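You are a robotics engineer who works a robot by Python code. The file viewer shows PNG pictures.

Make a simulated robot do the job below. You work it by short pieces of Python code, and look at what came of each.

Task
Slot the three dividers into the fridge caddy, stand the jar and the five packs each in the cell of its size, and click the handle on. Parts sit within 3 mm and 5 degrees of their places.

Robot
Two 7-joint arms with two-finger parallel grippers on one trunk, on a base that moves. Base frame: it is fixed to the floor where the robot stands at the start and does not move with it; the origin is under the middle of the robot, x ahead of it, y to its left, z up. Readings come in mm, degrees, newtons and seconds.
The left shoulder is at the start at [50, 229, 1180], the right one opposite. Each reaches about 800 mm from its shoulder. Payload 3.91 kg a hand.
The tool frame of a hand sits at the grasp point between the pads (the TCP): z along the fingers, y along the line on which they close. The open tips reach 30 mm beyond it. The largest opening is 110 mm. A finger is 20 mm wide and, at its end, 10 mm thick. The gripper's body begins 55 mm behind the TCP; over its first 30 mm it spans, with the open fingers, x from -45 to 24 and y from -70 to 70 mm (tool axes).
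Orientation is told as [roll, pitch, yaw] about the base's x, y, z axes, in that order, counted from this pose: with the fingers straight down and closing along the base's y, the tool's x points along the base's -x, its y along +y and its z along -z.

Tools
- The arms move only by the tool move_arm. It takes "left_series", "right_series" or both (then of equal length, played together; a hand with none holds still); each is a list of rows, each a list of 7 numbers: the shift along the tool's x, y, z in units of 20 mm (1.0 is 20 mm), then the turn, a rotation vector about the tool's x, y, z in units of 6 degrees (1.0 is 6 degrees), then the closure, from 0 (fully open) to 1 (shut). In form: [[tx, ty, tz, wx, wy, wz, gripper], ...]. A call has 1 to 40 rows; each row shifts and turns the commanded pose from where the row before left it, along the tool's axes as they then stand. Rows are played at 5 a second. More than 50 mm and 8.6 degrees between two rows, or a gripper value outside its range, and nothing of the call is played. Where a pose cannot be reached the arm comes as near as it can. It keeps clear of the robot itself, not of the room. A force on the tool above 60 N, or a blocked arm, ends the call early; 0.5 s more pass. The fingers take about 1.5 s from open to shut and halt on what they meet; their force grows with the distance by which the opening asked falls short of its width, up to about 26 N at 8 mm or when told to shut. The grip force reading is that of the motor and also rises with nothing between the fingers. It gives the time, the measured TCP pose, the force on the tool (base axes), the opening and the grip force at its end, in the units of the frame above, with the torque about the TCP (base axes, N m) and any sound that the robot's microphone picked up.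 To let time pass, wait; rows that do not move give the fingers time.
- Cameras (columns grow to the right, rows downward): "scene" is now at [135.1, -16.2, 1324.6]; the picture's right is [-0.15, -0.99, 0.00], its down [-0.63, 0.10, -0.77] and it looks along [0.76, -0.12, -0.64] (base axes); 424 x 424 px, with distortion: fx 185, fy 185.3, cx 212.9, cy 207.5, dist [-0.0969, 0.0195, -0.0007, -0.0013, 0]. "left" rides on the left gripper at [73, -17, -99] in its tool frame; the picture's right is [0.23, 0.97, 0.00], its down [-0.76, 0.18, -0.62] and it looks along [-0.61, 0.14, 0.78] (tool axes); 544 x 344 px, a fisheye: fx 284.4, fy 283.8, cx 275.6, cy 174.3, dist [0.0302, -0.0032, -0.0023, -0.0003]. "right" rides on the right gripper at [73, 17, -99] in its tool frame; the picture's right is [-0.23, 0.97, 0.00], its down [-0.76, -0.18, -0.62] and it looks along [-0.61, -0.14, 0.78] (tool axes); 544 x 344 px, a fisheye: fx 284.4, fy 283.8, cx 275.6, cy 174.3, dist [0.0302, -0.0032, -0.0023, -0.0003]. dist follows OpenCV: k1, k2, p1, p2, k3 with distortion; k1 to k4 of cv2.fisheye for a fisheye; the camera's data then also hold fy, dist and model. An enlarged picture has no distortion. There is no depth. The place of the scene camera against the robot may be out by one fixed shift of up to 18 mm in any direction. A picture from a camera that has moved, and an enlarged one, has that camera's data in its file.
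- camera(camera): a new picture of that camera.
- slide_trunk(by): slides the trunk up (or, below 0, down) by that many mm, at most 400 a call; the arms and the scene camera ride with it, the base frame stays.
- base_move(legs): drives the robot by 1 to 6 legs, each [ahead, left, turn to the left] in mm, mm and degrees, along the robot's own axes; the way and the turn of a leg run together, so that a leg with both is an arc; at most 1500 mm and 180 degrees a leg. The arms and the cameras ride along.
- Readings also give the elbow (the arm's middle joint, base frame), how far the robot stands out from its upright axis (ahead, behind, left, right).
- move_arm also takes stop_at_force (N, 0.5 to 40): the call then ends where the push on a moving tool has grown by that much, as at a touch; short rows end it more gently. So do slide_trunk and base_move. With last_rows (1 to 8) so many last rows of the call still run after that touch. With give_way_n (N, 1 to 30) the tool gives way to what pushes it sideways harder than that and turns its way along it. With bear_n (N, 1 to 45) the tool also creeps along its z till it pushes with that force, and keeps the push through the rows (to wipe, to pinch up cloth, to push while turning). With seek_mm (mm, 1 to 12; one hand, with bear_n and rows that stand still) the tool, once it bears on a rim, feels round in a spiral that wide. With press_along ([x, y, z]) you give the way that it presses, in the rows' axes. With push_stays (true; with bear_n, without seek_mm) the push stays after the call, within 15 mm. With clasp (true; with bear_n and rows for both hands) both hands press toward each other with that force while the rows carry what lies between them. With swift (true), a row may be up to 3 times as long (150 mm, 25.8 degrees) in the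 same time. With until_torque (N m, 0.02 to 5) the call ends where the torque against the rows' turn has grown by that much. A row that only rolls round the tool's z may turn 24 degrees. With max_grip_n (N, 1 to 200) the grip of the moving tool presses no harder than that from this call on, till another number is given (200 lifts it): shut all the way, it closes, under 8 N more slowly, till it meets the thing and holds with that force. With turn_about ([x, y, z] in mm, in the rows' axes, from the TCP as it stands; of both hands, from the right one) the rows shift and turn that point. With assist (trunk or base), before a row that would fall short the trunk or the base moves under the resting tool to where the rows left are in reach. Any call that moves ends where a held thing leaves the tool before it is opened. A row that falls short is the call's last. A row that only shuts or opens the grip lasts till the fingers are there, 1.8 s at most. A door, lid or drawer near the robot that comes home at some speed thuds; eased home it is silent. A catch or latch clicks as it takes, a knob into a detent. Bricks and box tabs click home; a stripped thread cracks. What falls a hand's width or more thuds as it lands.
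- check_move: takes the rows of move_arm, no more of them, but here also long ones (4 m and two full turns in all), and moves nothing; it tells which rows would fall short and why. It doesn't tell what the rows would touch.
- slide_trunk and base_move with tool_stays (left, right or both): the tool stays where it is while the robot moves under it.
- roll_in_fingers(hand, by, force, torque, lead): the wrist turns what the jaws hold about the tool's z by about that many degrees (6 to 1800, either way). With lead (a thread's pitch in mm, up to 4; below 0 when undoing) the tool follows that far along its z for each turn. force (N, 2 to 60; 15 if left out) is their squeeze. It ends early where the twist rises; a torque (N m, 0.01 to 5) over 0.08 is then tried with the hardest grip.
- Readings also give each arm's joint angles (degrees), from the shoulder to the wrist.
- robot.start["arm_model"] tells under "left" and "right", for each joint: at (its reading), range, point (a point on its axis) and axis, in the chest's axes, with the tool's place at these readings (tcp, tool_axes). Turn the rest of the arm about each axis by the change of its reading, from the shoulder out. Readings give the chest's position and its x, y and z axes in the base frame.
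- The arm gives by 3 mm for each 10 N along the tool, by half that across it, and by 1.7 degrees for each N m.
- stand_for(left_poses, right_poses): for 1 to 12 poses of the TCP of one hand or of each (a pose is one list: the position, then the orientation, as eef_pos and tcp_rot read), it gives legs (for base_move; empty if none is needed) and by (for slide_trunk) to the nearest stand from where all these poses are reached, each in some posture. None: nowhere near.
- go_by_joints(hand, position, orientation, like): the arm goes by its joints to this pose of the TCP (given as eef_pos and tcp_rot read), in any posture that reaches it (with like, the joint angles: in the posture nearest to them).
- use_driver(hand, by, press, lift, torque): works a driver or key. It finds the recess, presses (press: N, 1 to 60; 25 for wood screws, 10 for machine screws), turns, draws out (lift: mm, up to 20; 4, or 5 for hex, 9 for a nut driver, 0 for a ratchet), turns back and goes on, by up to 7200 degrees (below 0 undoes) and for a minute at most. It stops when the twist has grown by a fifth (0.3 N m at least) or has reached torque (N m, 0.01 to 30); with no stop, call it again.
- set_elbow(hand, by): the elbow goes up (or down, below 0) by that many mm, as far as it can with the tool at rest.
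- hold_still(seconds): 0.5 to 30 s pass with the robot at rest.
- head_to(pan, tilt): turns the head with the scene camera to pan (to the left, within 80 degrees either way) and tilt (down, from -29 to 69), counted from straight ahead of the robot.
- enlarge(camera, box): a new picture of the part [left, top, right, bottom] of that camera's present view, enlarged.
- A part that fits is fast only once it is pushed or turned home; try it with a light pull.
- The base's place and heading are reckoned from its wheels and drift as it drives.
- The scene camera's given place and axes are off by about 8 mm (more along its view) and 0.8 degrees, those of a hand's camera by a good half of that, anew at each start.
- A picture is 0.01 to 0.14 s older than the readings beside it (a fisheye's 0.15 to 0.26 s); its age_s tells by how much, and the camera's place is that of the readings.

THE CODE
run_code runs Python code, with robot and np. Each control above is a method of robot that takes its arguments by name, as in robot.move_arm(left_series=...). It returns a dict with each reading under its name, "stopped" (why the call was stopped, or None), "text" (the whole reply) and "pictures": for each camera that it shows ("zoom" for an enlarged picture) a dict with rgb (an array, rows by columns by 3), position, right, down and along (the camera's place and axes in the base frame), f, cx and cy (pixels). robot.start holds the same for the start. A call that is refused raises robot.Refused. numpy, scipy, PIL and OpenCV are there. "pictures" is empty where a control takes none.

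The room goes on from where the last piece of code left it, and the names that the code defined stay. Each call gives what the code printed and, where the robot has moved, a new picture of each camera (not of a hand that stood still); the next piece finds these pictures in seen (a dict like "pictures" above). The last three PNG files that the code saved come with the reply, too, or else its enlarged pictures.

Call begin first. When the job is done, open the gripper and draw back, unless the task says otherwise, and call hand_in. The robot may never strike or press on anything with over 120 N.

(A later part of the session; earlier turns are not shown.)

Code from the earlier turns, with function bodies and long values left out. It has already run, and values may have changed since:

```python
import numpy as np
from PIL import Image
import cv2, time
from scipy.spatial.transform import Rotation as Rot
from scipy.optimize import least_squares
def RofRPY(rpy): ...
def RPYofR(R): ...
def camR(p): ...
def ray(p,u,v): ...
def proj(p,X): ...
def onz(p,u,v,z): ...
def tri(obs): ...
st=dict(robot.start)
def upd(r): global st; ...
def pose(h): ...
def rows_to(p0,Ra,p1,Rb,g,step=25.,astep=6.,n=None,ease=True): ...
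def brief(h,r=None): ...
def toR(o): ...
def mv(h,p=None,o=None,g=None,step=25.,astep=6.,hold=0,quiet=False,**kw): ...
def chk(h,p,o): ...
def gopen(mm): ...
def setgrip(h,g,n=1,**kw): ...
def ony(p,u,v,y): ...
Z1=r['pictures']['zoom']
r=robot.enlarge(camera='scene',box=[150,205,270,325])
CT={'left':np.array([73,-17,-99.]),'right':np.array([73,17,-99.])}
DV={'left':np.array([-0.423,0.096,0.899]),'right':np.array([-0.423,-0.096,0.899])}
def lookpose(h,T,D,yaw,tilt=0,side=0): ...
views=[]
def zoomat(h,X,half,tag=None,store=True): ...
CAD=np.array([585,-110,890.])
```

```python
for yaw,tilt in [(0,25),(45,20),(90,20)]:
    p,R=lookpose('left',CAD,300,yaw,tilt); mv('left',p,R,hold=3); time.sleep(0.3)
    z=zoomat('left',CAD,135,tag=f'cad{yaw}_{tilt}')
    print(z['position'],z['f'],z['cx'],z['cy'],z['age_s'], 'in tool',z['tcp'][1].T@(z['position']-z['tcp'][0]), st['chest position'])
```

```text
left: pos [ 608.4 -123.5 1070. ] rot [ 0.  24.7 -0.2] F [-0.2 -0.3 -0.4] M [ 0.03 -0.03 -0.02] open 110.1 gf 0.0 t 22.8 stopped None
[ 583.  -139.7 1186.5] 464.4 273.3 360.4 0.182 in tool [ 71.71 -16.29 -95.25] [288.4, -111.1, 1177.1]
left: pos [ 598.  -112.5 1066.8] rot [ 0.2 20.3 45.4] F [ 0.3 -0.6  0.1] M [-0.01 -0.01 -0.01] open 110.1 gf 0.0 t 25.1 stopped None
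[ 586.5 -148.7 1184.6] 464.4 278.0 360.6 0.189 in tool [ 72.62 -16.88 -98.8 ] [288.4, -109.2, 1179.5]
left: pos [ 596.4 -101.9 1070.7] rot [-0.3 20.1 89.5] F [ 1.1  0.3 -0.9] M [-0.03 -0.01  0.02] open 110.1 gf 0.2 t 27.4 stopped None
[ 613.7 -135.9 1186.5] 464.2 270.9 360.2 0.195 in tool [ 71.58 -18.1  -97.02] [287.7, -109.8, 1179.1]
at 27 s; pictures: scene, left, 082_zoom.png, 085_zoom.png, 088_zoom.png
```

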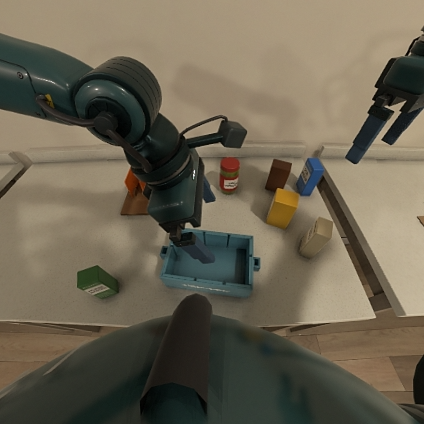

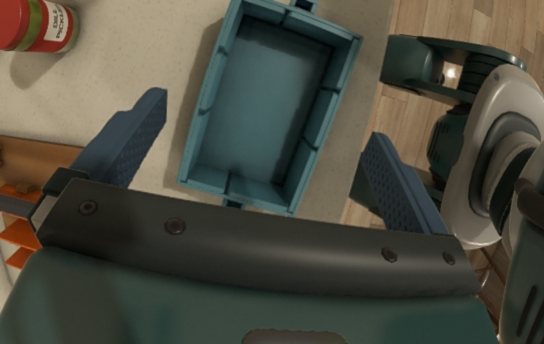

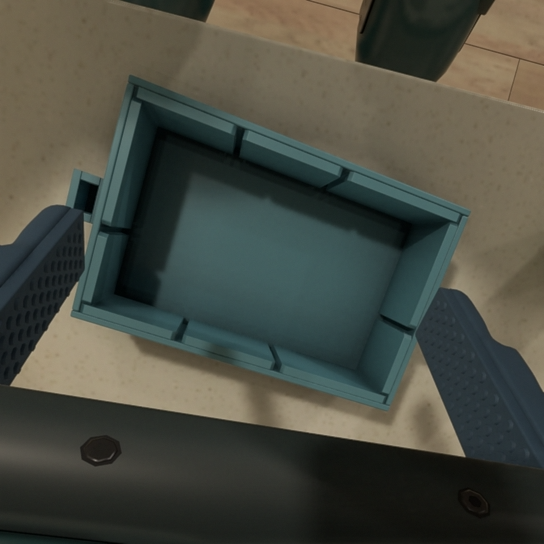

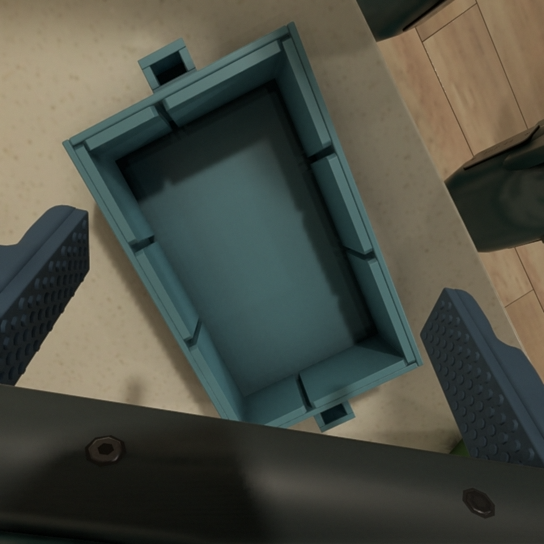

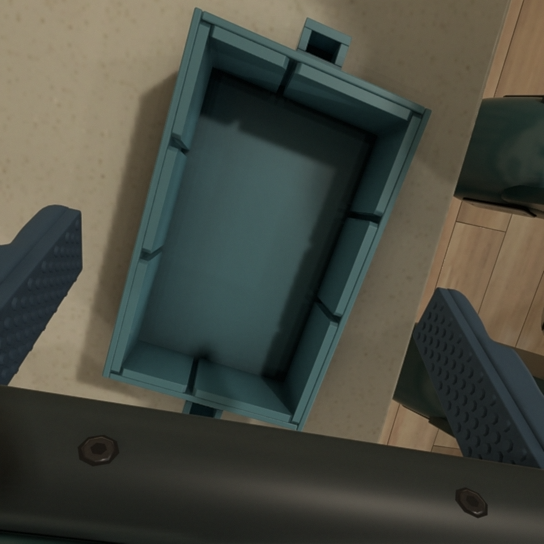

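```python
for i in range(5):
    r=upd(robot.hold_still(seconds=0.5)); p=robot.camera(camera='left')['pictures']['left']; P,R=pose('left')
    print(st['t'],P,st['left_tcp_rot'],p['position'],R.T@(p['position']-P),st['chest position'],st['robot x, y, heading'],st['left_joint angles'])
r=robot.camera(camera='left'); print(r['text'],r.keys())
```

```text
27.9 [ 596.6 -101.9 1070.7] [-0.3, 20.1, 89.4] [ 613.8 -136.  1186.5] [ 71.65 -18.06 -97.  ] [287.7, -109.8, 1179.1] [287.1, -110.1, -0.1] [122.1, 29.6, -106.8, 126.9, -67.4, 54.2, -0.2]
28.4 [ 596.6 -101.9 1070.7] [-0.3, 20.1, 89.4] [ 613.8 -136.  1186.4] [ 71.61 -18.06 -96.9 ] [287.7, -109.8, 1179.1] [287.1, -110.1, -0.1] [122.1, 29.6, -106.8, 126.9, -67.4, 54.2, -0.2]
28.9 [ 596.6 -101.9 1070.7] [-0.3, 20.1, 89.4] [ 613.8 -136.  1186.4] [ 71.61 -18.06 -96.9 ] [287.7, -109.8, 1179.1] [287.1, -110.1, -0.1] [122.1, 29.6, -106.8, 126.9, -67.4, 54.2, -0.2]
29.4 [ 596.6 -101.9 1070.7] [-0.3, 20.1, 89.4] [ 613.8 -136.  1186.4] [ 71.61 -18.06 -96.9 ] [287.7, -109.8, 1179.1] [287.1, -110.1, -0.1] [122.1, 29.6, -106.8, 126.9, -67.4, 54.2, -0.2]
30.0 [ 596.6 -101.9 1070.7] [-0.3, 20.1, 89.4] [ 613.8 -136.  1186.5] [ 71.65 -18.06 -97.  ] [287.7, -109.8, 1179.1] [287.1, -110.1, -0.1] [122.1, 29.6, -106.8, 126.9, -67.4, 54.2, -0.2]
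taken dict_keys(['stopped', 'text', 'taken', 'pictures'])
at 30 s; pictures: scene
```

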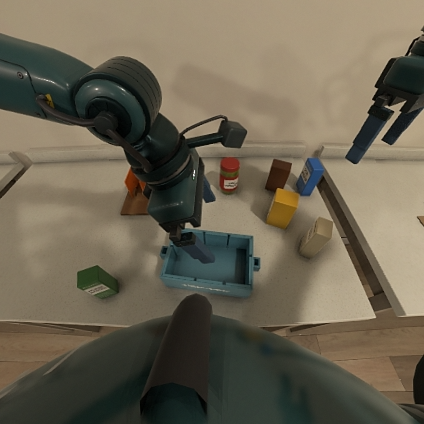

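```python
for yaw,tilt,D in [(135,10,300),(175,0,320),(90,0,340),(30,0,330),(-25,15,320)]:
    p,R=lookpose('left',CAD,D,yaw,tilt); mv('left',p,R,hold=3); time.sleep(0.3)
    z=zoomat('left',CAD,135,tag=f'cad{yaw}_{tilt}')
    print(z['position'],'in tool',z['tcp'][1].T@(z['position']-z['tcp'][0]), Rot.from_matrix(z['tcp'][1].T@camR(z)).as_euler('xyz',degrees=True))
def montage(ims,name,cols=2):
    ims=[np.asarray(i) for i in ims]; h=max(i.shape[0] for i in ims); w=max(i.shape[1] for i in ims)
    rows=(len(ims)+cols-1)//cols; M=np.zeros((rows*h,cols*w,3),np.uint8)
    for k,i in enumerate(ims): M[(k//cols)*h:(k//cols)*h+i.shape[0],(k%cols)*w:(k%cols)*w+i.shape[1]]=i
    Image.fromarray(M).save(name)
montage([v['rgb'] for v in views[3:8]],'m.png',3)
```

```text
left: pos [ 610.9 -117.9 1066.8] rot [  0.    9.7 135.2] F [-0.4 -0.1  0.3] M [ 0.   -0.03  0.01] open 110.1 gf 0.0 t 32.2 stopped None
[ 662.8 -144.6 1175.5] in tool [ 73.16 -17.62 -97.77] [-38.64  -0.04  76.81]
left: pos [ 648.  -100.9 1077.8] rot [  0.    0.1 175.2] F [-0.1 -0.4  0.6] M [-0.04  0.01 -0.01] open 110.1 gf 0.0 t 34.3 stopped None
[ 723.5  -90.  1175.3] in tool [ 74.49 -17.18 -97.37] [-38.61   0.07  76.88]
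left: pos [ 600.2 -181.5 1097.1] rot [-0.2 -0.1 89.7] F [-0.6 -0.5 -0.7] M [-0.04  0.02  0.02] open 110.1 gf 0.1 t 38.0 stopped None
[ 617.9 -254.8 1194.6] in tool [ 73.04 -18.42 -97.56] [-38.5   -0.09  76.73]
left: pos [ 535.5 -156.6 1088.3] rot [ 0.   0.3 30. ] F [ 1.2 -0.2 -1.3] M [ 0.04 -0.01  0.02] open 110.1 gf 0.1 t 40.7 stopped None
[ 481.5 -208.1 1186.9] in tool [ 73.03 -17.6  -98.22] [-38.65   0.05  76.78]
left: pos [ 567.8 -118.  1088.5] rot [  0.1  15.1 -24.8] F [ 0.   0.2 -0.9] M [-0.03  0.   -0.04] open 110.1 gf 0.0 t 43.4 stopped None
[ 520.7 -114.9 1202.1] in tool [ 72.13 -16.77 -98.23] [-38.59  -0.1   76.88]
at 43 s; pictures: scene, left, m.png
```

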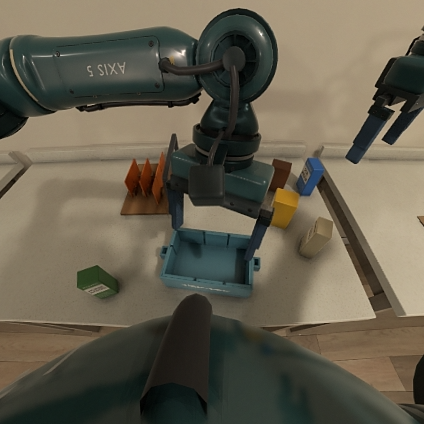

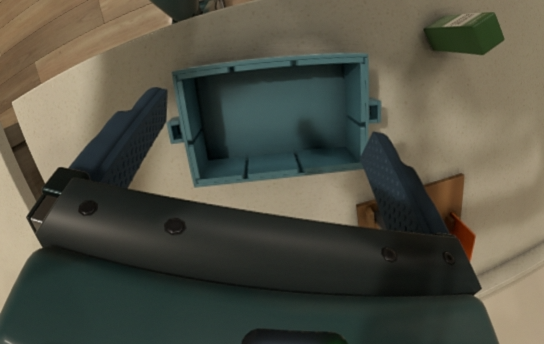

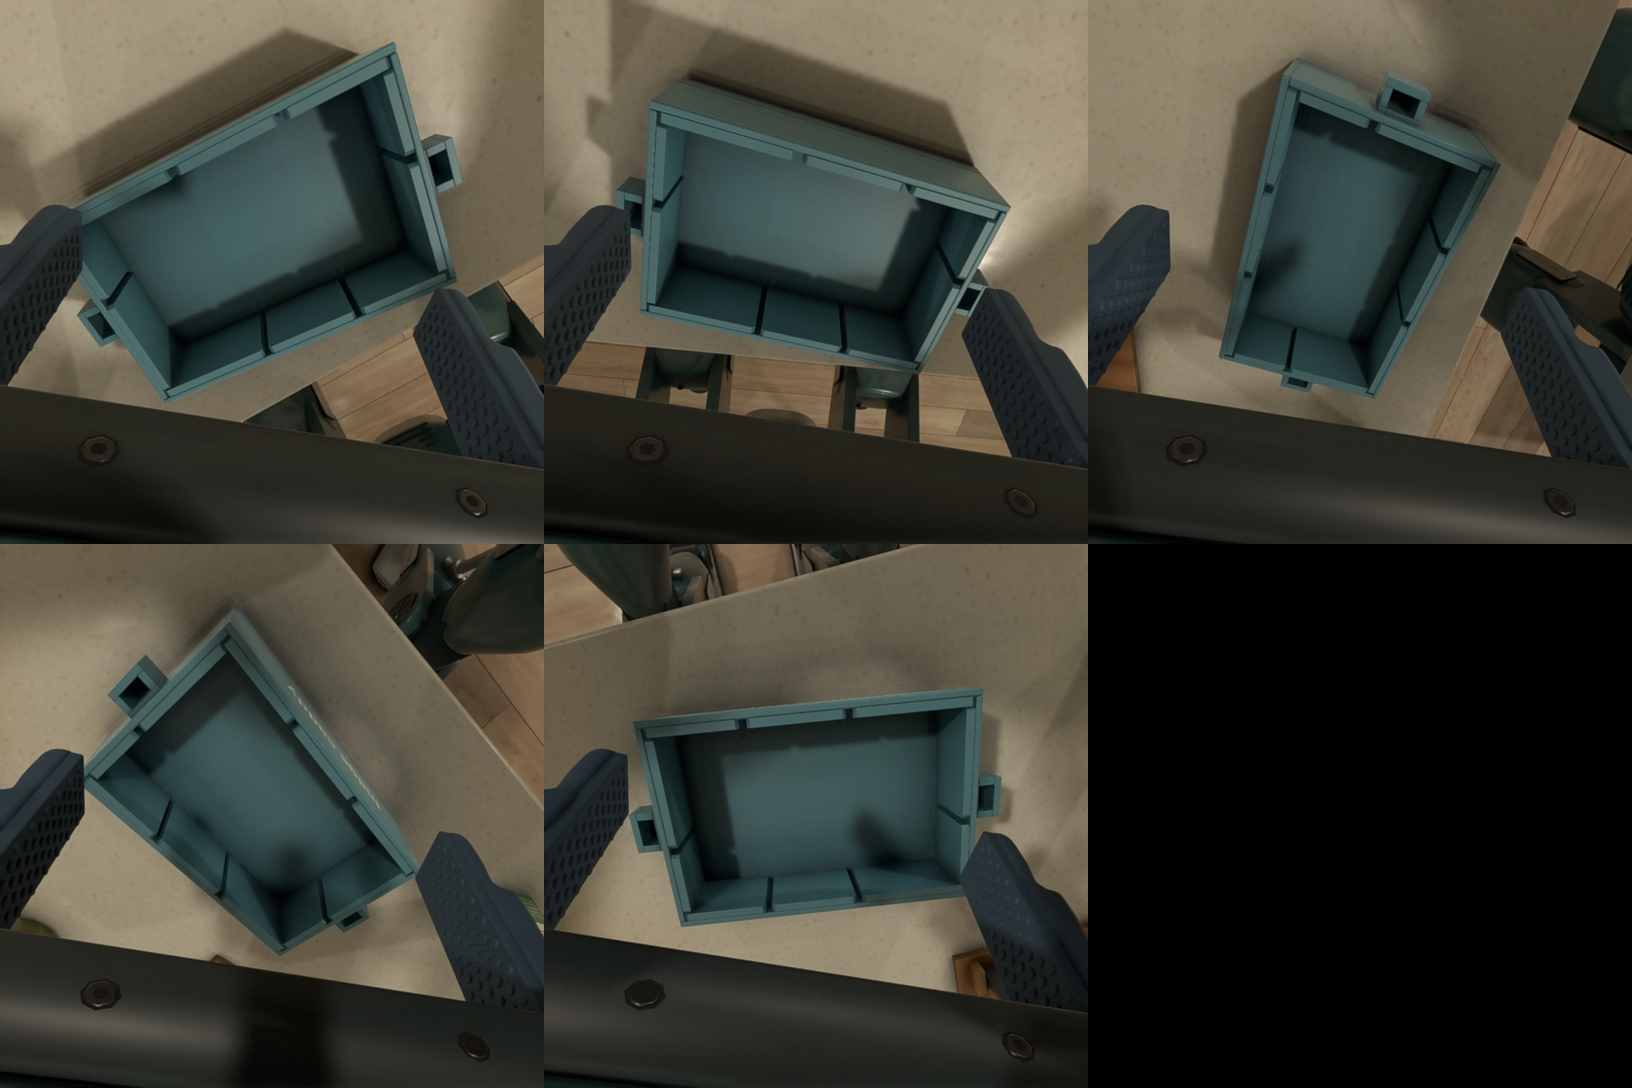

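```python
obs={0:dict(FR=(130,76),FL=(469,211),BR=(72,315),BL=(388,409)),1:dict(FR=(293,22),BR=(64,142),FL=(421,364)),2:dict(BR=(195,8),FR=(431,110),BL=(104,375)),
3:dict(BR=(394,43),FR=(456,279),FL=(166,401)),4:dict(BL=(106,101),BR=(466,208),FL=(97,311),FR=(377,372)),5:dict(BR=(199,70),FR=(411,163),BL=(132,357),FL=(288,398)),
6:dict(FR=(229,75),BR=(84,234),BL=(279,410),FL=(414,331)),7:dict(FR=(91,178),FL=(439,146),BR=(138,382))}
def corr(p,e):
    q=dict(p); R=camR(p); q['position']=p['position']+R@e[:3]; R2=R@Rot.from_rotvec(np.radians(e[3:6])).as_matrix()
    q['right'],q['down'],q['along']=R2.T; return q
names=['FR','FL','BR','BL']
X0=np.array([tri([(views[i],*obs[i][n]) for i in obs if n in obs[i]])[0] for n in names]); print(X0)
def res(x,usecorr=True):
    e=x[:6]; X=x[6:].reshape(-1,3); r=[]
    for i in obs:
        q=corr(views[i],e)
        for n,uv in obs[i].items(): r+=list(proj(q,X[names.index(n)])[0]-uv)
    return np.array(r+list(e[:3]/5)+list(e[3:]/0.6))
s=least_squares(res,np.r_[np.zeros(6),X0.ravel()]); print(s.x[:6]); X=s.x[6:].reshape(-1,3); print(X); print(res(s.x)); print(np.std(res(np.r_[np.zeros(6),X0.ravel()])),np.std(res(s.x)))
print(np.linalg.norm(X[0]-X[1]),np.linalg.norm(X[2]-X[3]),np.linalg.norm(X[0]-X[2]),np.linalg.norm(X[1]-X[3]))
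print(np.sqrt(np.diag(np.linalg.inv(s.jac.T@s.jac))))
```

```text
[[ 517.92 -200.54  914.54]
 [ 543.72   -3.24  915.21]
 [ 645.13 -216.22  915.29]
 [ 670.66  -18.68  915.2 ]]
[-0.45  3.74  3.85 -0.3   0.84 -0.36]
[[ 522.24 -195.29  927.57]
 [ 544.98   -8.92  929.85]
 [ 643.06 -208.74  927.85]
 [ 664.77  -20.94  927.47]]
[ 0.55 -0.48  0.71  2.5  -0.15  0.01  0.89  1.51 -1.29 -0.13  0.28  0.1  -0.63 -0.99  2.04  0.18 -1.05 -1.08  0.15  0.25 -1.86 -0.91 -0.44 -0.85
 -1.01 -0.36  0.96  0.01 -0.64 -0.58  1.78  1.93 -0.91  0.53 -0.21  3.62  3.31 -0.69  0.48 -0.84 -1.42  0.15  0.27  1.79 -8.1  -1.82  1.01 -0.1
  3.63 -2.09  0.76 -0.97  0.11  0.88  1.1  -2.47 -0.09  0.75  0.77 -0.5   1.4  -0.59]
4.334950110842701 1.6452767173486944
187.77117206824272 189.0556643521878 121.56463630243687 120.42285448954861
[1.11 1.28 3.83 0.22 0.26 0.44 1.07 1.13 1.05 0.99 1.37 1.2  1.04 1.34 1.04 1.31 1.26 1.23]
at 43 s; pictures: none, as the robot has not moved
```

```python
E={'left':s.x[:6].copy(),'right':np.zeros(6),'scene':np.zeros(6)}
def C(p): return corr(p,E[p['hand']])
def rect(p,O,ex,ey,w,h,s=4.,gain=1.0):
    # image with centre O; columns along ex, rows along ey; s px/mm
    W,H=int(w*s),int(h*s); a=(np.arange(W)-W/2)/s; b=(np.arange(H)-H/2)/s
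    G=np.array(O)[None,None]+a[None,:,None]*np.array(ex)+b[:,None,None]*np.array(ey)
    uv=proj(p,G.reshape(-1,3)).reshape(H,W,2).astype(np.float32)
    im=cv2.remap(p['rgb'],uv[...,0],uv[...,1],cv2.INTER_CUBIC)
    return np.clip(im*gain,0,255).astype(np.uint8)
def grid(im,s,every=10,lab=20,col=(255,255,0)):
    im=im.copy();H,W=im.shape[:2]; ov=im.copy()
    for a in np.arange(-int(W/2/s/every)*every,W/2/s,every):
        u=int(round(W/2+a*s)); cv2.line(ov,(u,0),(u,H),col,1)
    for a in np.arange(-int(H/2/s/every)*every,H/2/s,every):
        u=int(round(H/2+a*s)); cv2.line(ov,(0,u),(W,u),col,1)
    im=cv2.addWeighted(im,0.75,ov,0.25,0)
    for a in np.arange(-int(W/2/s/lab)*lab,W/2/s,lab): cv2.putText(im,f'{a:.0f}',(int(W/2+a*s)+2,12),0,0.4,col,1)
    for a in np.arange(-int(H/2/s/lab)*lab,H/2/s,lab): cv2.putText(im,f'{a:.0f}',(2,int(H/2+a*s)-2),0,0.4,col,1)
    return im
cy=np.radians(-6.4); ex=np.array([np.cos(cy),np.sin(cy),0]); ey=np.array([-np.sin(cy),np.cos(cy),0]); O=X.mean(0); print(O)
montage([grid(rect(C(views[i]),O,-ey,-ex,240,140,3.5,1.6),3.5) for i in (0,1,2,3,4,7)],'m.png',2)
```

```text
[ 593.76 -108.47  928.19]
at 43 s; pictures: m.png
```

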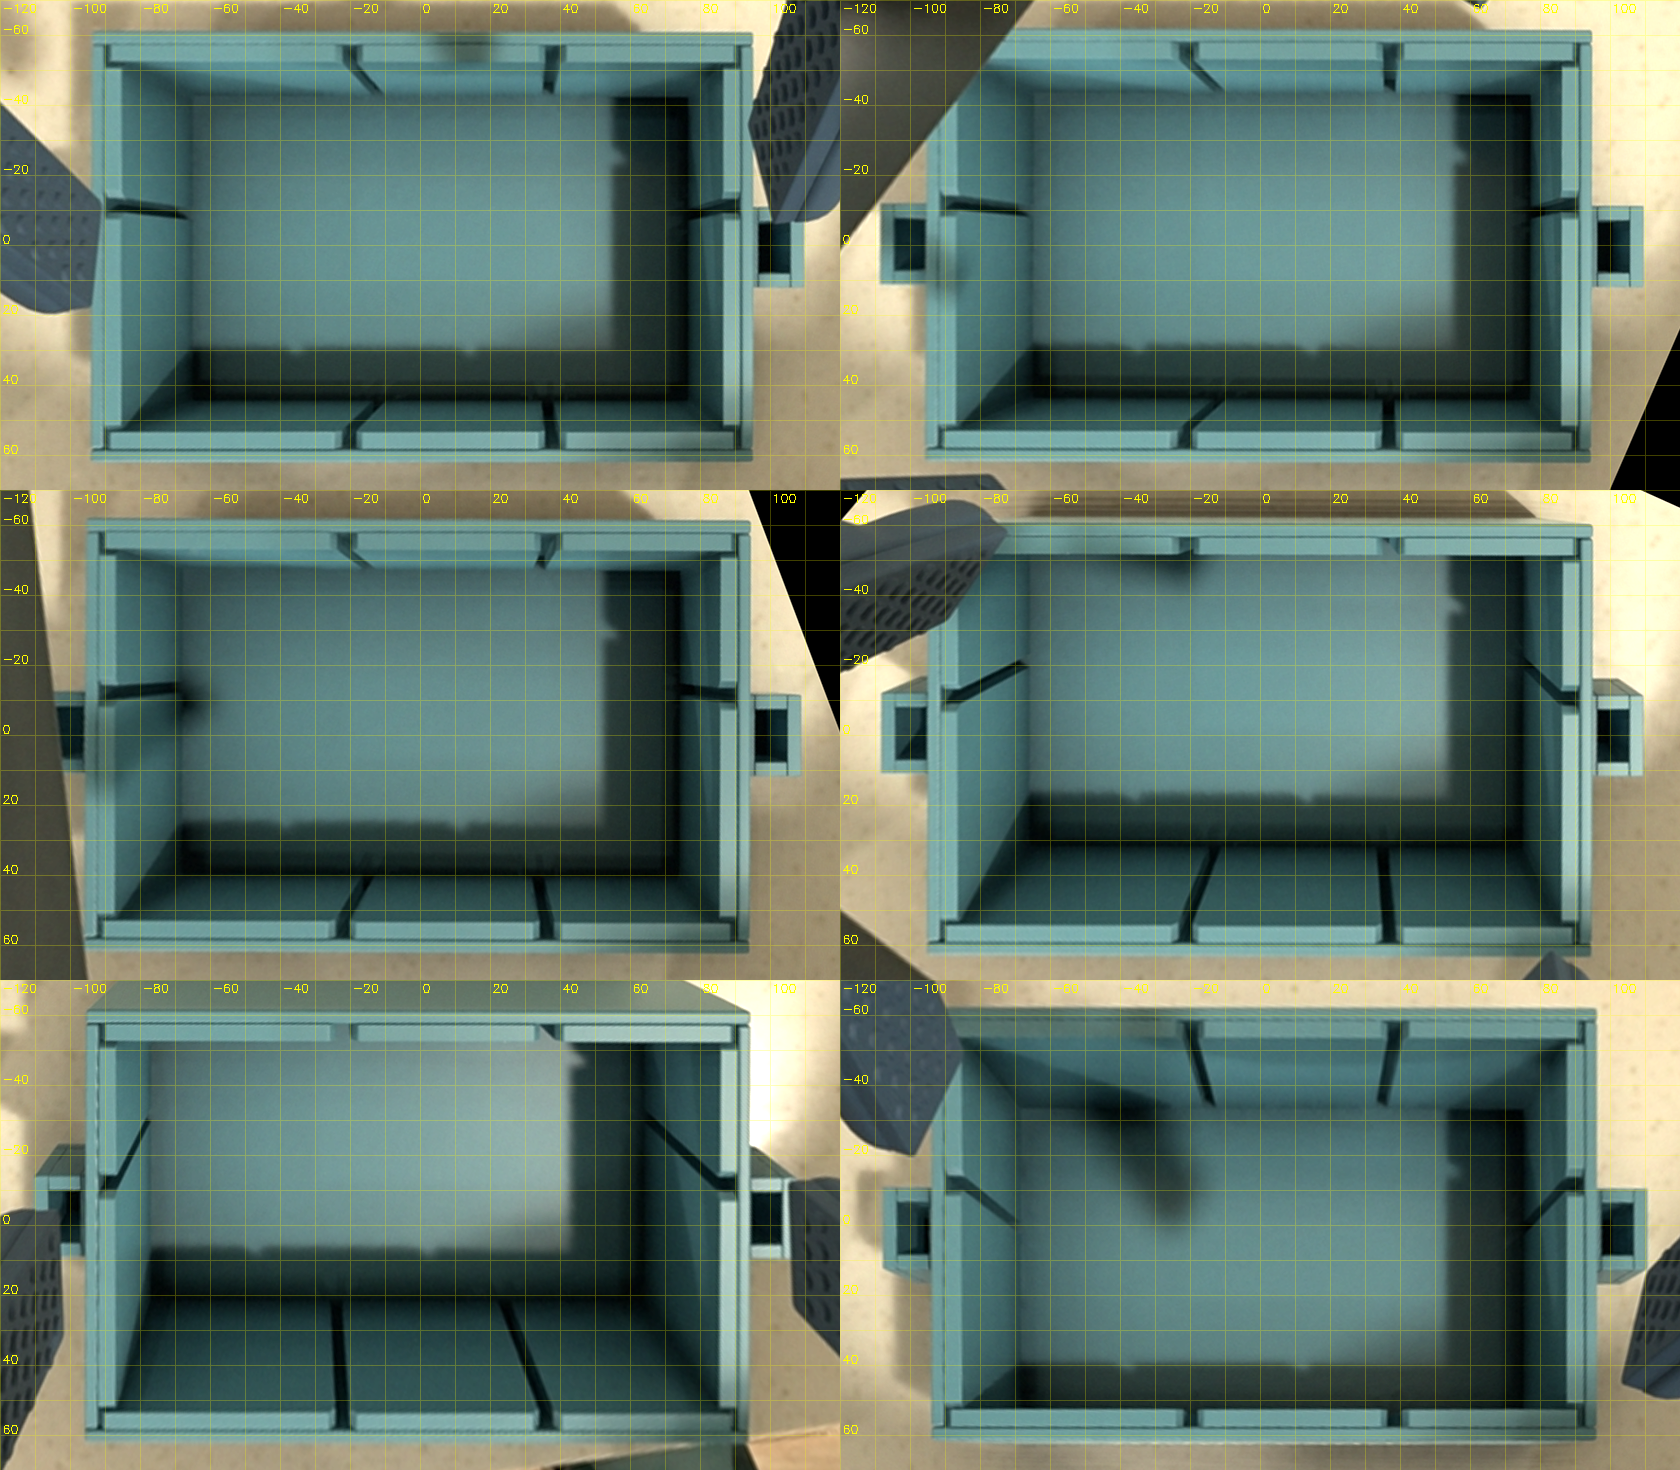

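```python
def hp(im):
    g=im.astype(np.float32).mean(2)+5; g=np.log(g); return cv2.GaussianBlur(g,(0,0),1.2)-cv2.GaussianBlur(g,(0,0),4)
def tablemask(im):
    f=cv2.GaussianBlur(im,(0,0),1.5).astype(float)+1; r,g,b=f[...,0],f[...,1],f[...,2]
    m=(r/g>1.02)&(r/g<1.16)&(g/b>1.08)&(g/b<1.40)&(g>62)
    return cv2.erode(m.astype(np.uint8),np.ones((9,9),np.uint8))>0
EX=np.array([1.,0,0]);EY=np.array([0,1.,0])
for zt in (857,):
    Ot=np.array([610,-110,zt]); ims=[rect(C(v),Ot,EX,EY,400,480,2.) for v in views]
montage([np.dstack([np.clip(128+hp(i)*tablemask(i)*3000,0,255).astype(np.uint8)]*3)[::1,::1] for i in ims[:4]],'m.png',2)
```

```text
at 43 s; pictures: m.png
```

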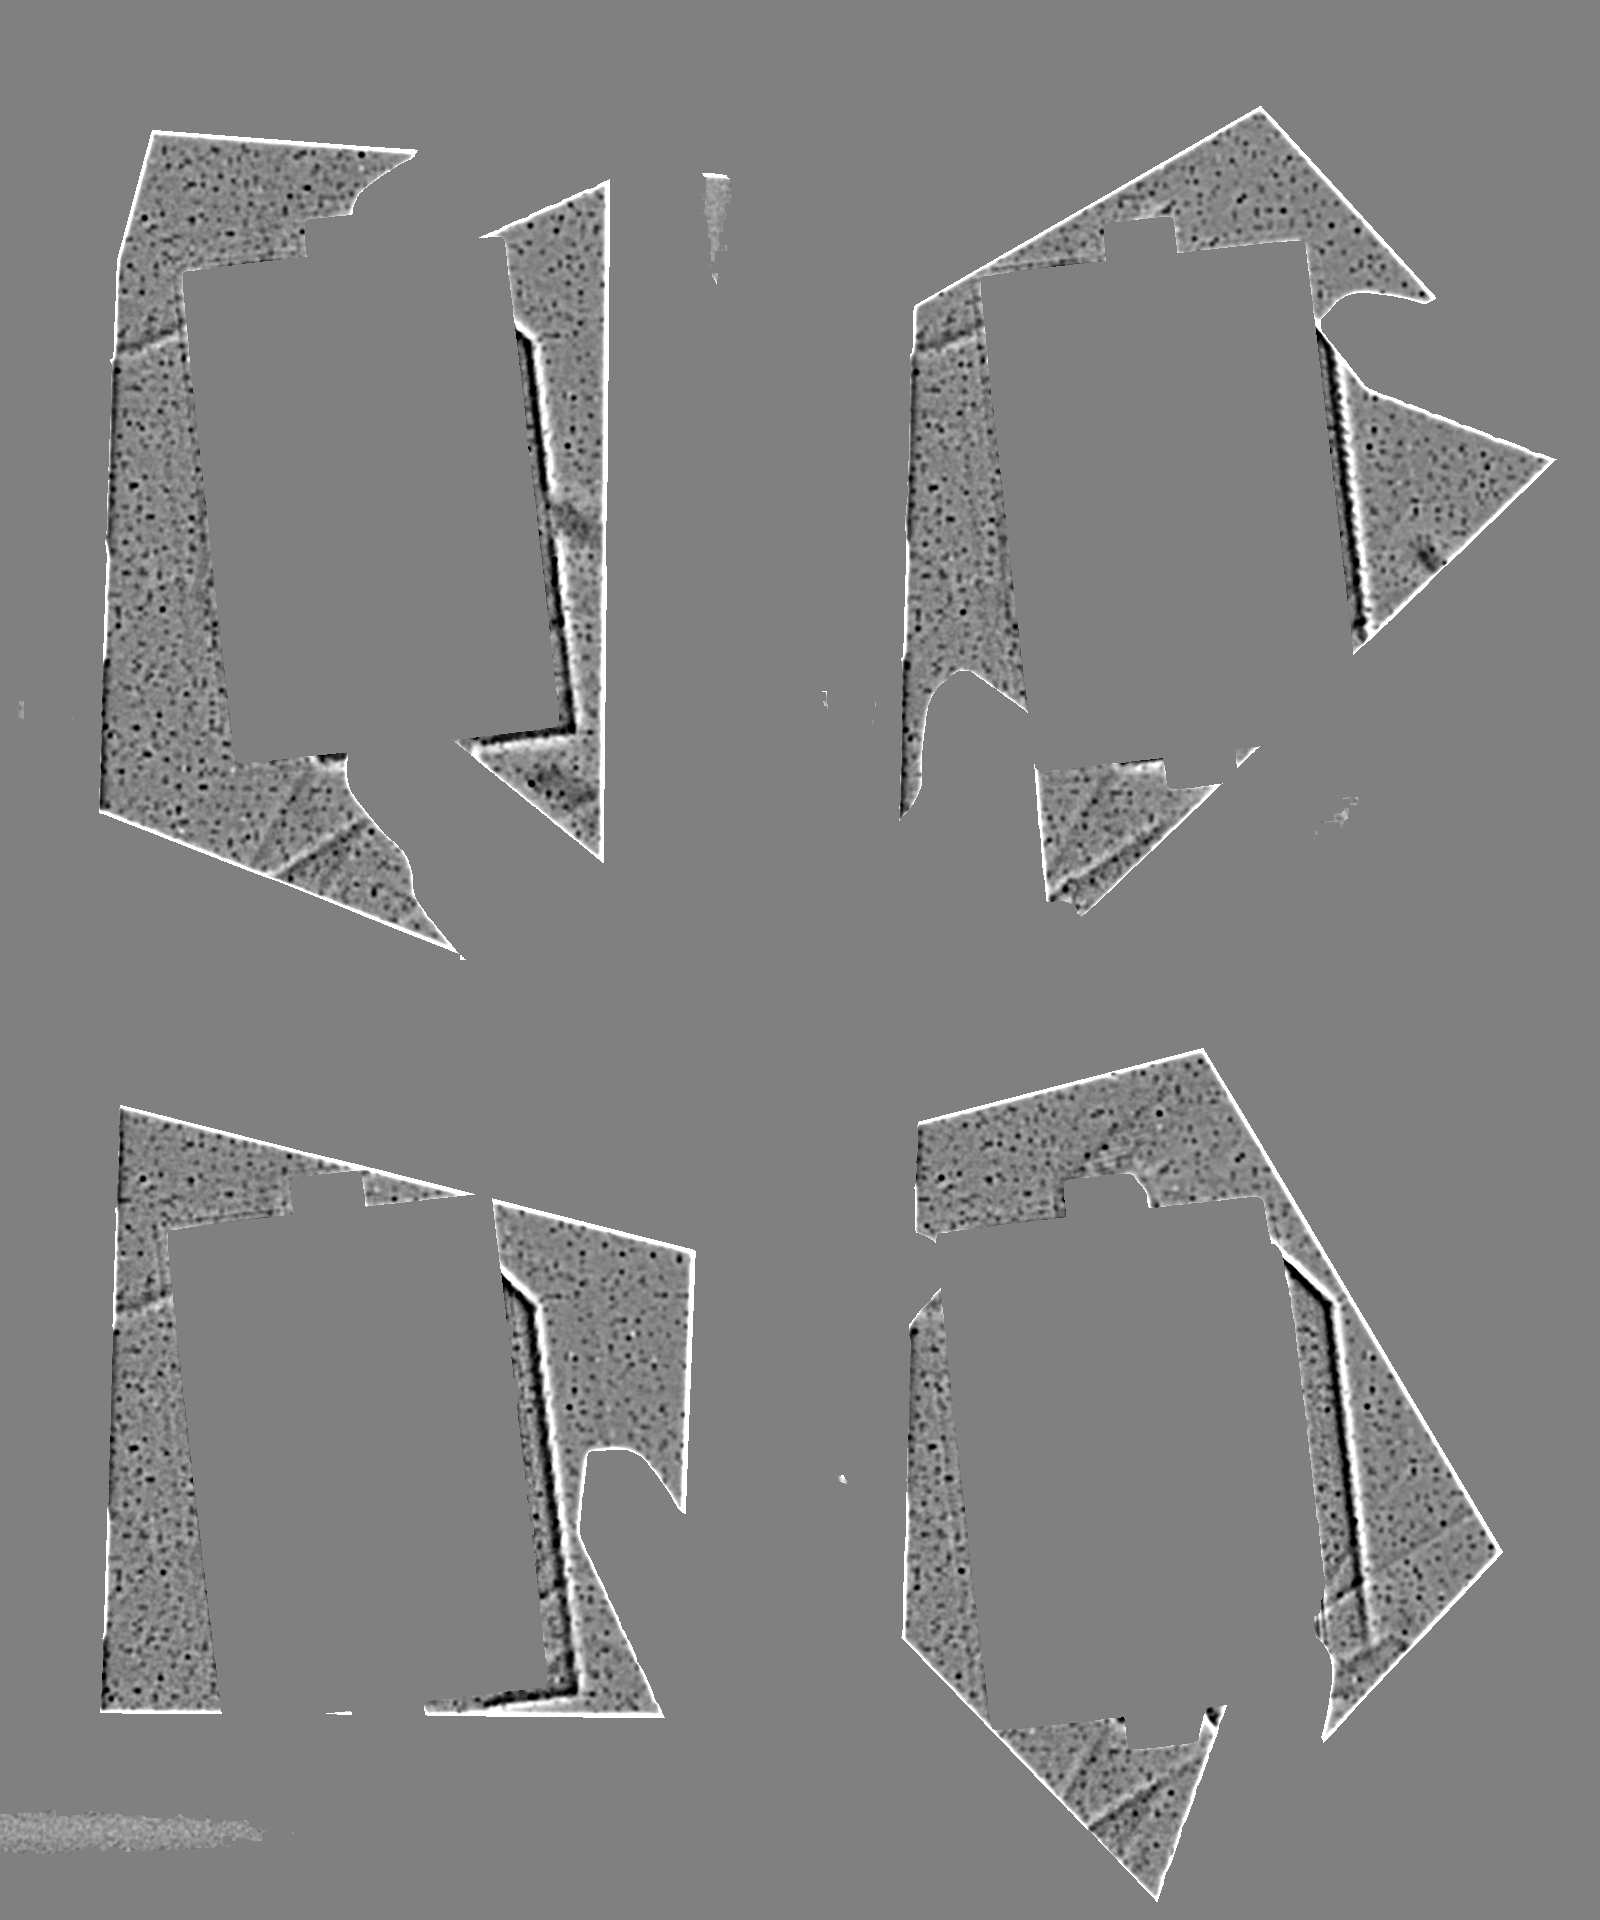

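```python
ZT=857.
S=2.
def prep(v,Ot,w,h):
    im=rect(C(v),Ot,EX,EY,w,h,S); m=cv2.erode(tablemask(im).astype(np.uint8),np.ones((9,9),np.uint8))>0
    H=hp(im); big=cv2.dilate((cv2.blur(np.abs(H),(7,7))>0.022).astype(np.uint8),np.ones((5,5),np.uint8))>0
    m&=~big
    return (np.clip(H,-0.04,0.04)*m).astype(np.float32),m
def matchviews(vs,Ot,w,h,pairs=None,hw=20,sr=16,thr=0.6):
    pr=[prep(v,Ot,w,h) for v in vs]; out=[]; H,W=pr[0][0].shape
    for i in range(len(vs)):
        for j in range(i+1,len(vs)):
            if pairs is not None and not pairs(i,j): continue
            a,ma=pr[i]; b,mb=pr[j]; mm=cv2.blur((ma&mb).astype(np.float32),(2*hw,2*hw)); loc=[]
            for y in range(hw+sr,H-hw-sr,30):
                for x in range(hw+sr,W-hw-sr,30):
                    if mm[y,x]<0.85: continue
                    c=cv2.matchTemplate(b[y-hw-sr:y+hw+sr+1,x-hw-sr:x+hw+sr+1],a[y-hw:y+hw+1,x-hw:x+hw+1],cv2.TM_CCOEFF_NORMED)
                    _,mx,_,(px,py)=cv2.minMaxLoc(c)
                    if mx<thr or min(px,py)<1 or max(px,py)>2*sr-1: continue
                    dx=px-sr+0.5*(c[py,px-1]-c[py,px+1])/(c[py,px-1]-2*mx+c[py,px+1]); dy=py-sr+0.5*(c[py-1,px]-c[py+1,px])/(c[py-1,px]-2*mx+c[py+1,px])
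                    A=Ot+np.array([(x-W/2)/S,(y-H/2)/S,0]); loc.append((A,A+np.array([dx/S,dy/S,0])))
            if len(loc)>=4:
                loc=np.array(loc); out.append((vs[i],vs[j],proj(C(vs[i]),loc[:,0]),proj(C(vs[j]),loc[:,1]),loc))
    return out
def onzs(p,uv,z):
    d=np.c_[(uv[:,0]-p['cx'])/p['f'],(uv[:,1]-p['cy'])/p['f'],np.ones(len(uv))]@camR(p).T
    return p['position']+d*((z-p['position'][2])/d[:,2])[:,None]
for k,v in enumerate(views): v['id']=k
M=matchviews(views,np.array([610,-110,ZT]),400,480)
for a,b,ua,ub,loc in M: print(a['id'],b['id'],len(ua),(loc[:,1]-loc[:,0]).mean(0)[:2],(loc[:,1]-loc[:,0]).std(0)[:2])
def ba(M,sp=None,sr=None,hands=('left',)):
    ids=sorted({m[0]['id'] for m in M}|{m[1]['id'] for m in M})
    def f(x,parts=False):
        e={'left':x[:6],'right':x[6:12]}; z=x[12]; cam={}
        for k,i in enumerate(ids):
            q=corr(views[i],e[views[i]['hand']])
            if sp: 
                d=x[13+6*k:19+6*k]; q['position']=q['position']+d[:3]; R=Rot.from_rotvec(np.radians(d[3:])).as_matrix()@camR(q); q['right'],q['down'],q['along']=R.T
            cam[i]=q
        r=np.concatenate([(onzs(cam[a['id']],ua,z)-onzs(cam[b['id']],ub,z))[:,:2].ravel() for a,b,ua,ub,_ in M])
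        pri=np.r_[x[:3]/5,x[3:6]/0.6,x[6:9]/5,x[9:12]/0.6]
        if sp: pri=np.r_[pri,(x[13:].reshape(-1,6)/np.array([sp]*3+[sr]*3)).ravel()]
        return (r,pri) if parts else np.r_[r/0.3,pri]
    x0=np.r_[E['left'],E['right'],ZT,np.zeros(6*len(ids) if sp else 0)]
    s=least_squares(f,x0,loss='soft_l1',f_scale=2.); r,_=f(s.x,True)
    sd=np.sqrt(np.diag(np.linalg.inv(s.jac.T@s.jac)))
    print('e',s.x[:12],'z',s.x[12],'rms',r.std(),'med',np.median(abs(r)),'\nsd',sd[:13])
    if sp: print(np.c_[ids,s.x[13:].reshape(-1,6)])
    return s
s1=ba(M); s2=ba(M,0.7,0.1)
```

```text
0 1 31 [0.15 1.02] [0.45 0.45]
0 2 35 [0.17 0.92] [0.56 0.56]
0 3 28 [-0.75  0.23] [0.5  0.37]
0 4 14 [0.62 0.66] [0.11 0.37]
0 5 47 [1.55 1.02] [0.26 0.35]
0 6 31 [0.72 1.04] [0.15 0.33]
0 7 55 [ 0.76 -0.68] [0.26 0.38]
1 2 16 [0.09 0.22] [0.09 0.06]
1 3 18 [-0.95 -0.49] [0.16 0.4 ]
1 4 13 [-0.02  0.33] [0.05 0.08]
1 5 22 [1.29 0.65] [0.31 0.78]
1 6 36 [1.   0.17] [0.31 0.34]
1 7 39 [ 0.65 -1.54] [0.25 0.31]
2 3 14 [-0.86 -0.53] [0.15 0.22]
2 4 13 [-0.1   0.17] [0.17 0.11]
2 5 53 [1.31 0.67] [0.37 0.73]
2 6 29 [ 0.65 -0.01] [0.33 0.41]
2 7 32 [ 0.64 -1.81] [0.35 0.32]
3 4 11 [1.02 0.72] [0.1  0.13]
3 5 16 [2.29 0.82] [0.49 0.39]
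3 6 21 [1.96 0.61] [0.57 0.16]
3 7 30 [ 1.52 -0.92] [0.32 0.34]
4 5 15 [1.32 0.65] [0.13 0.66]
4 6 18 [ 1.3  -0.19] [0.38 0.11]
4 7 13 [ 0.83 -1.6 ] [0.12 0.22]
5 6 61 [-0.55 -0.17] [0.37 0.62]
5 7 55 [-0.63 -1.8 ] [0.33 0.66]
6 7 79 [-0.05 -1.69] [0.21 0.13]
e [ 1.87  2.3   6.24 -0.41  0.35  0.27  0.    0.    0.    0.    0.    0.  ] z 859.0613259872051 rms 0.8226469501559164 med 0.5783979952352212 
sd [0.14 0.14 0.55 0.01 0.03 0.05 5.   5.   5.   0.6  0.6  0.6  0.07]
e [ 1.62  1.51  9.09 -0.44  0.44  0.14  0.   -0.    0.    0.   -0.   -0.  ] z 859.5987452962116 rms 0.08500625711947413 med 0.04910427807661222 
sd [0.41 1.36 4.57 0.04 0.1  0.17 5.   5.   5.   0.6  0.6  0.6  1.76]
[[ 0.    0.52  0.07  1.32 -0.02  0.05 -0.06]
 [ 1.    0.25 -0.2  -0.04 -0.02 -0.01  0.09]
 [ 2.    0.19 -0.42 -0.13  0.04  0.03  0.12]
 [ 3.    0.69  0.46  0.2   0.05  0.03  0.06]
 [ 4.   -1.31 -0.17  0.03  0.02 -0.    0.06]
 [ 5.   -0.55 -0.35  0.01  0.04  0.14 -0.08]
 [ 6.    0.04  0.12 -0.76 -0.02 -0.01 -0.09]
 [ 7.   -0.11  0.51 -0.38  0.03  0.06 -0.05]]
at 43 s; pictures: none, as the robot has not moved
```

```python
E['left']=s2.x[:6].copy(); ZT=s2.x[12]
RK=np.array([840,80,905.])
cands=[(-30,0,340),(0,15,340),(50,0,340),(90,0,340),(90,-20,360),(120,0,340)]
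for yaw,tilt,D in cands:
    p,R=lookpose('left',RK,D,yaw,tilt); print(yaw,tilt,p,end=' '); chk('left',p,R)
```

```text
-30 0 [ 770.85  101.87 1111.66] every row is in reach
0 15 [ 825.08   64.36 1122.95] every row is in reach
50 0 [ 806.46   15.7  1111.66] every row is in reach
90 0 [ 855.64    9.18 1111.66] every row is in reach
90 -20 [ 857.56  -71.33 1088.98] every row is in reach
120 0 [ 888.95   26.49 1111.66] every row is in reach
at 43 s; pictures: scene
```

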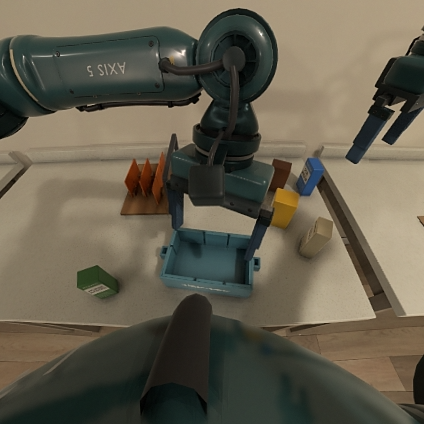

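```python
n0=len(views)
for yaw,tilt,D in [(-30,0,340),(0,15,340),(50,0,340),(90,0,340),(90,-20,360)]:
    p,R=lookpose('left',RK,D,yaw,tilt); mv('left',p,R,hold=3); time.sleep(0.3)
    z=zoomat('left',RK,135,tag=f'rk{yaw}_{tilt}'); z['id']=len(views)-1
montage([v['rgb'] for v in views[n0:]],'m.png',3)
```

```text
left: pos [ 769.7  102.6 1110.6] rot [  0.1   0.  -30.2] F [0.4 0.2 0.1] M [ 0.   -0.02  0.03] open 110.1 gf 0.0 t 46.7 stopped None
left: pos [ 825.6   64.5 1124.4] rot [-0.3 15.1  0.1] F [ 0.2  0.  -0.3] M [-0.02 -0.02 -0.02] open 110.1 gf 0.1 t 48.6 stopped None
left: pos [ 805.9   15.8 1110.8] rot [-0.1 -0.1 50.1] F [ 0.6  0.3 -0.4] M [ 0.01 -0.02  0.  ] open 110.1 gf 0.1 t 51.1 stopped None
left: pos [ 857.5    9.1 1112.4] rot [ 0.3  0.2 90. ] F [ 0.3  0.3 -0.1] M [ 0.   -0.01  0.  ] open 110.1 gf 0.0 t 53.2 stopped None
left: pos [ 856.3  -71.5 1088. ] rot [ -0.4 -20.3  90.1] F [-0.2 -0.5 -0.2] M [-0.02  0.    0.04] open 110.1 gf 0.1 t 54.8 stopped None
at 55 s; pictures: scene, left, m.png
```

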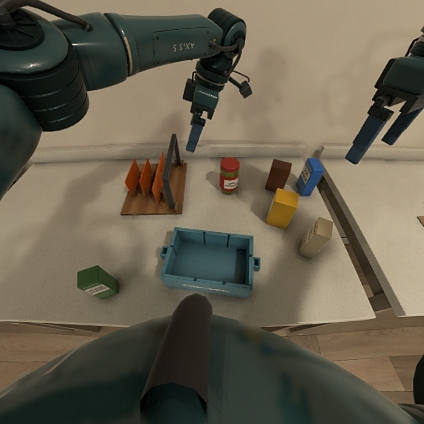

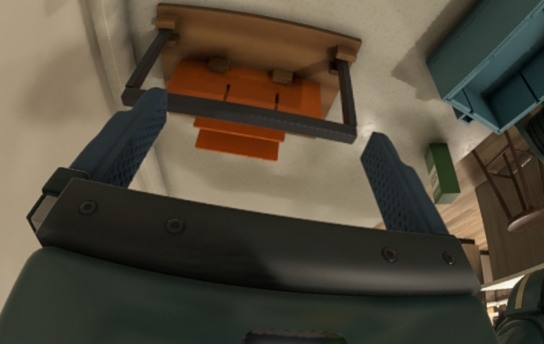

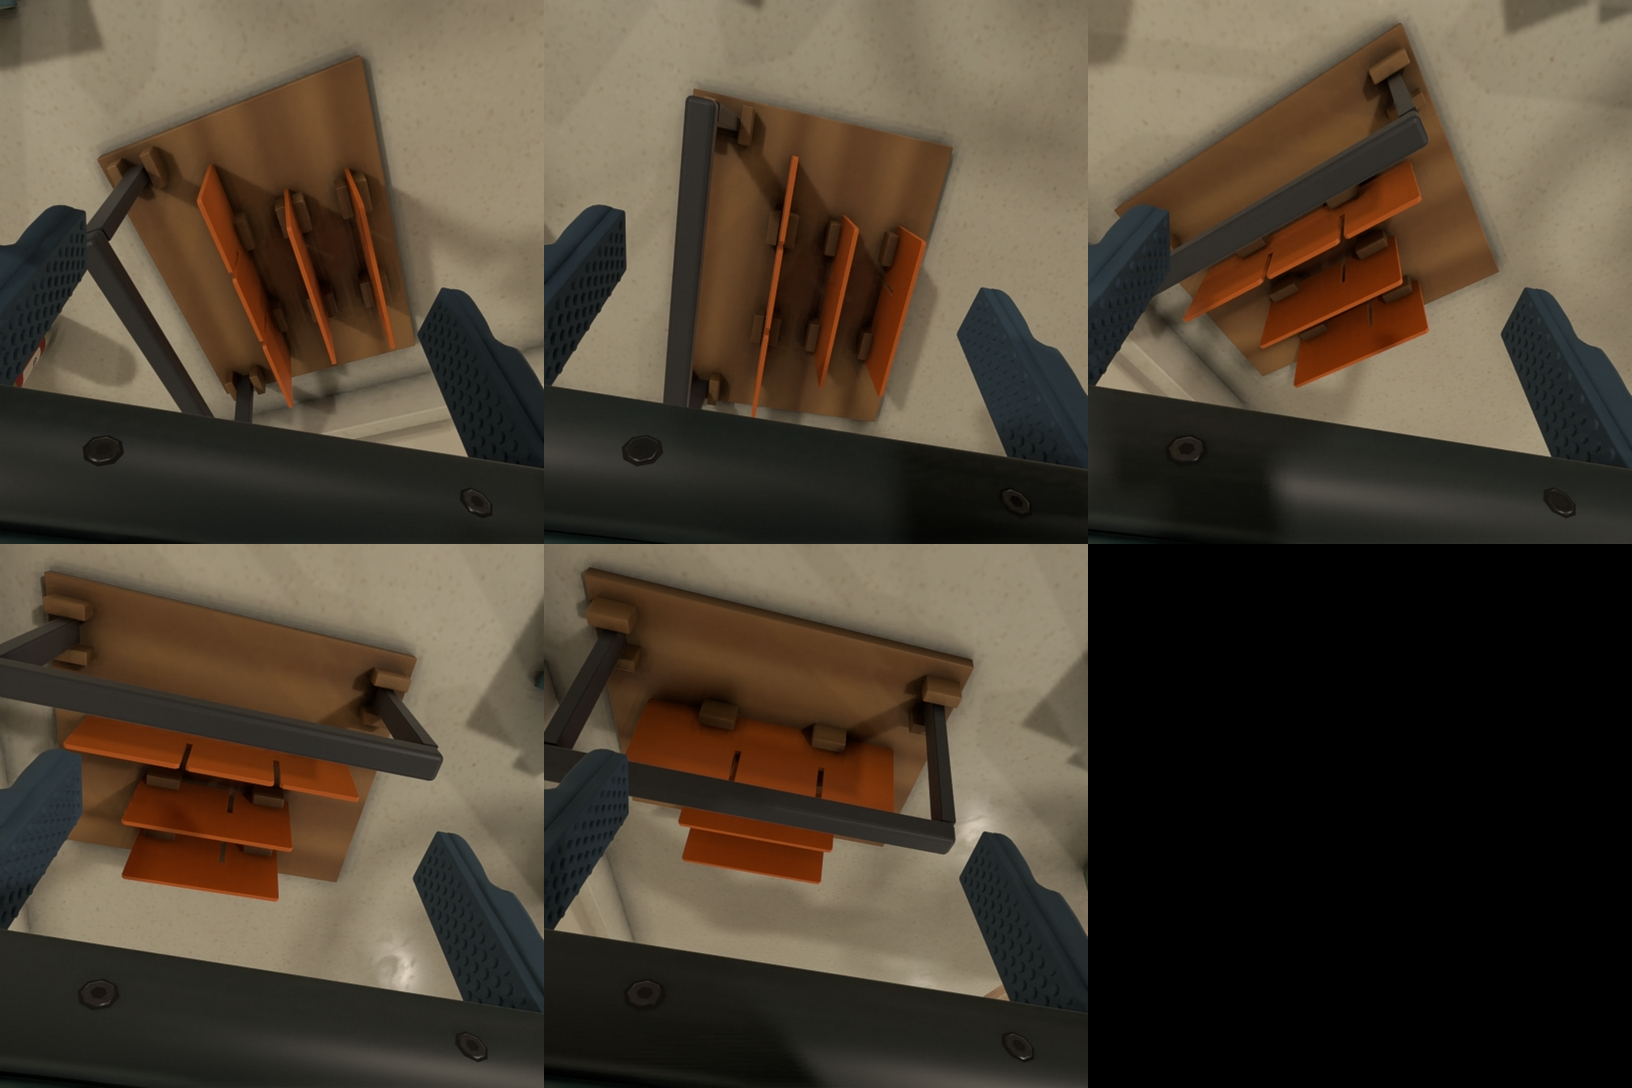

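```python
n0=len(views)
mv('left',[760,40,1150],[0,0,80],quiet=True)
GP=np.array([540,135,900.])
for T,yaw,tilt,D,half in [([680,20,ZT],60,10,480,135),([660,100,ZT],0,20,480,135),(GP,0,25,300,135),(GP,90,0,280,135),(GP,170,0,280,135),([670,110,ZT],90,10,290,135)]:
    p,R=lookpose('left',T,D,yaw,tilt); print(p); r=chk('left',p,R)
    if 'every row' not in r['text']: continue
    mv('left',p,R,hold=3); time.sleep(0.3)
    z=zoomat('left',T,half,tag=f'x{yaw}_{tilt}'); z['id']=len(views)-1
montage([v['rgb'] for v in views[n0:]],'m.png',3)
```

```text
[ 670.02  -55.44 1209.65]
every row is in reach
left: pos [ 667.6  -56.4 1212. ] rot [ 0.1 10.1 60.2] F [-0.1 -0.2 -0.5] M [-0.01  0.01 -0.04] open 110.1 gf 0.1 t 58.7 stopped None
[ 651.53   70.92 1216.54]
every row is in reach
left: pos [ 654.8   71.3 1215.1] rot [-0.2 20.  -0.2] F [-0.4  0.1  0.2] M [0.01 0.02 0.01] open 110.1 gf 0.1 t 61.5 stopped None
[ 563.29  123.2  1077.49]
every row is in reach
left: pos [ 562.5  121.5 1077. ] rot [-0.2 25.  -0.2] F [ 0.2 -0.3  0.2] M [-0.01  0.01 -0.01] open 110.1 gf 0.1 t 63.6 stopped None
[ 549.88   89.56 1052.72]
left hand would fall short: row 12 (row 12: joint 4 at its end (1 is at the shoulder); short by 3.0 mm and 4.0 degrees; the last pose is in reach with the trunk moved by -50.0 mm; with assist the robot looks for a place from which the rows are in reach)
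[ 586.47  136.84 1052.72]
every row is in reach
left: pos [ 585.9  138.4 1053.4] rot [ -0.4  -0.3 170.3] F [-0.6  0.9  0.2] M [ 0.    0.02 -0.01] open 110.1 gf 0.0 t 70.1 stopped None
[ 680.84   89.17 1027.48]
every row is in reach
left: pos [ 681.9   88.4 1029.8] rot [-0.1 10.1 89.8] F [0.1 0.3 0. ] M [-0.03  0.02 -0.04] open 110.1 gf 0.0 t 73.6 stopped None
at 74 s; pictures: scene, left, m.png
```

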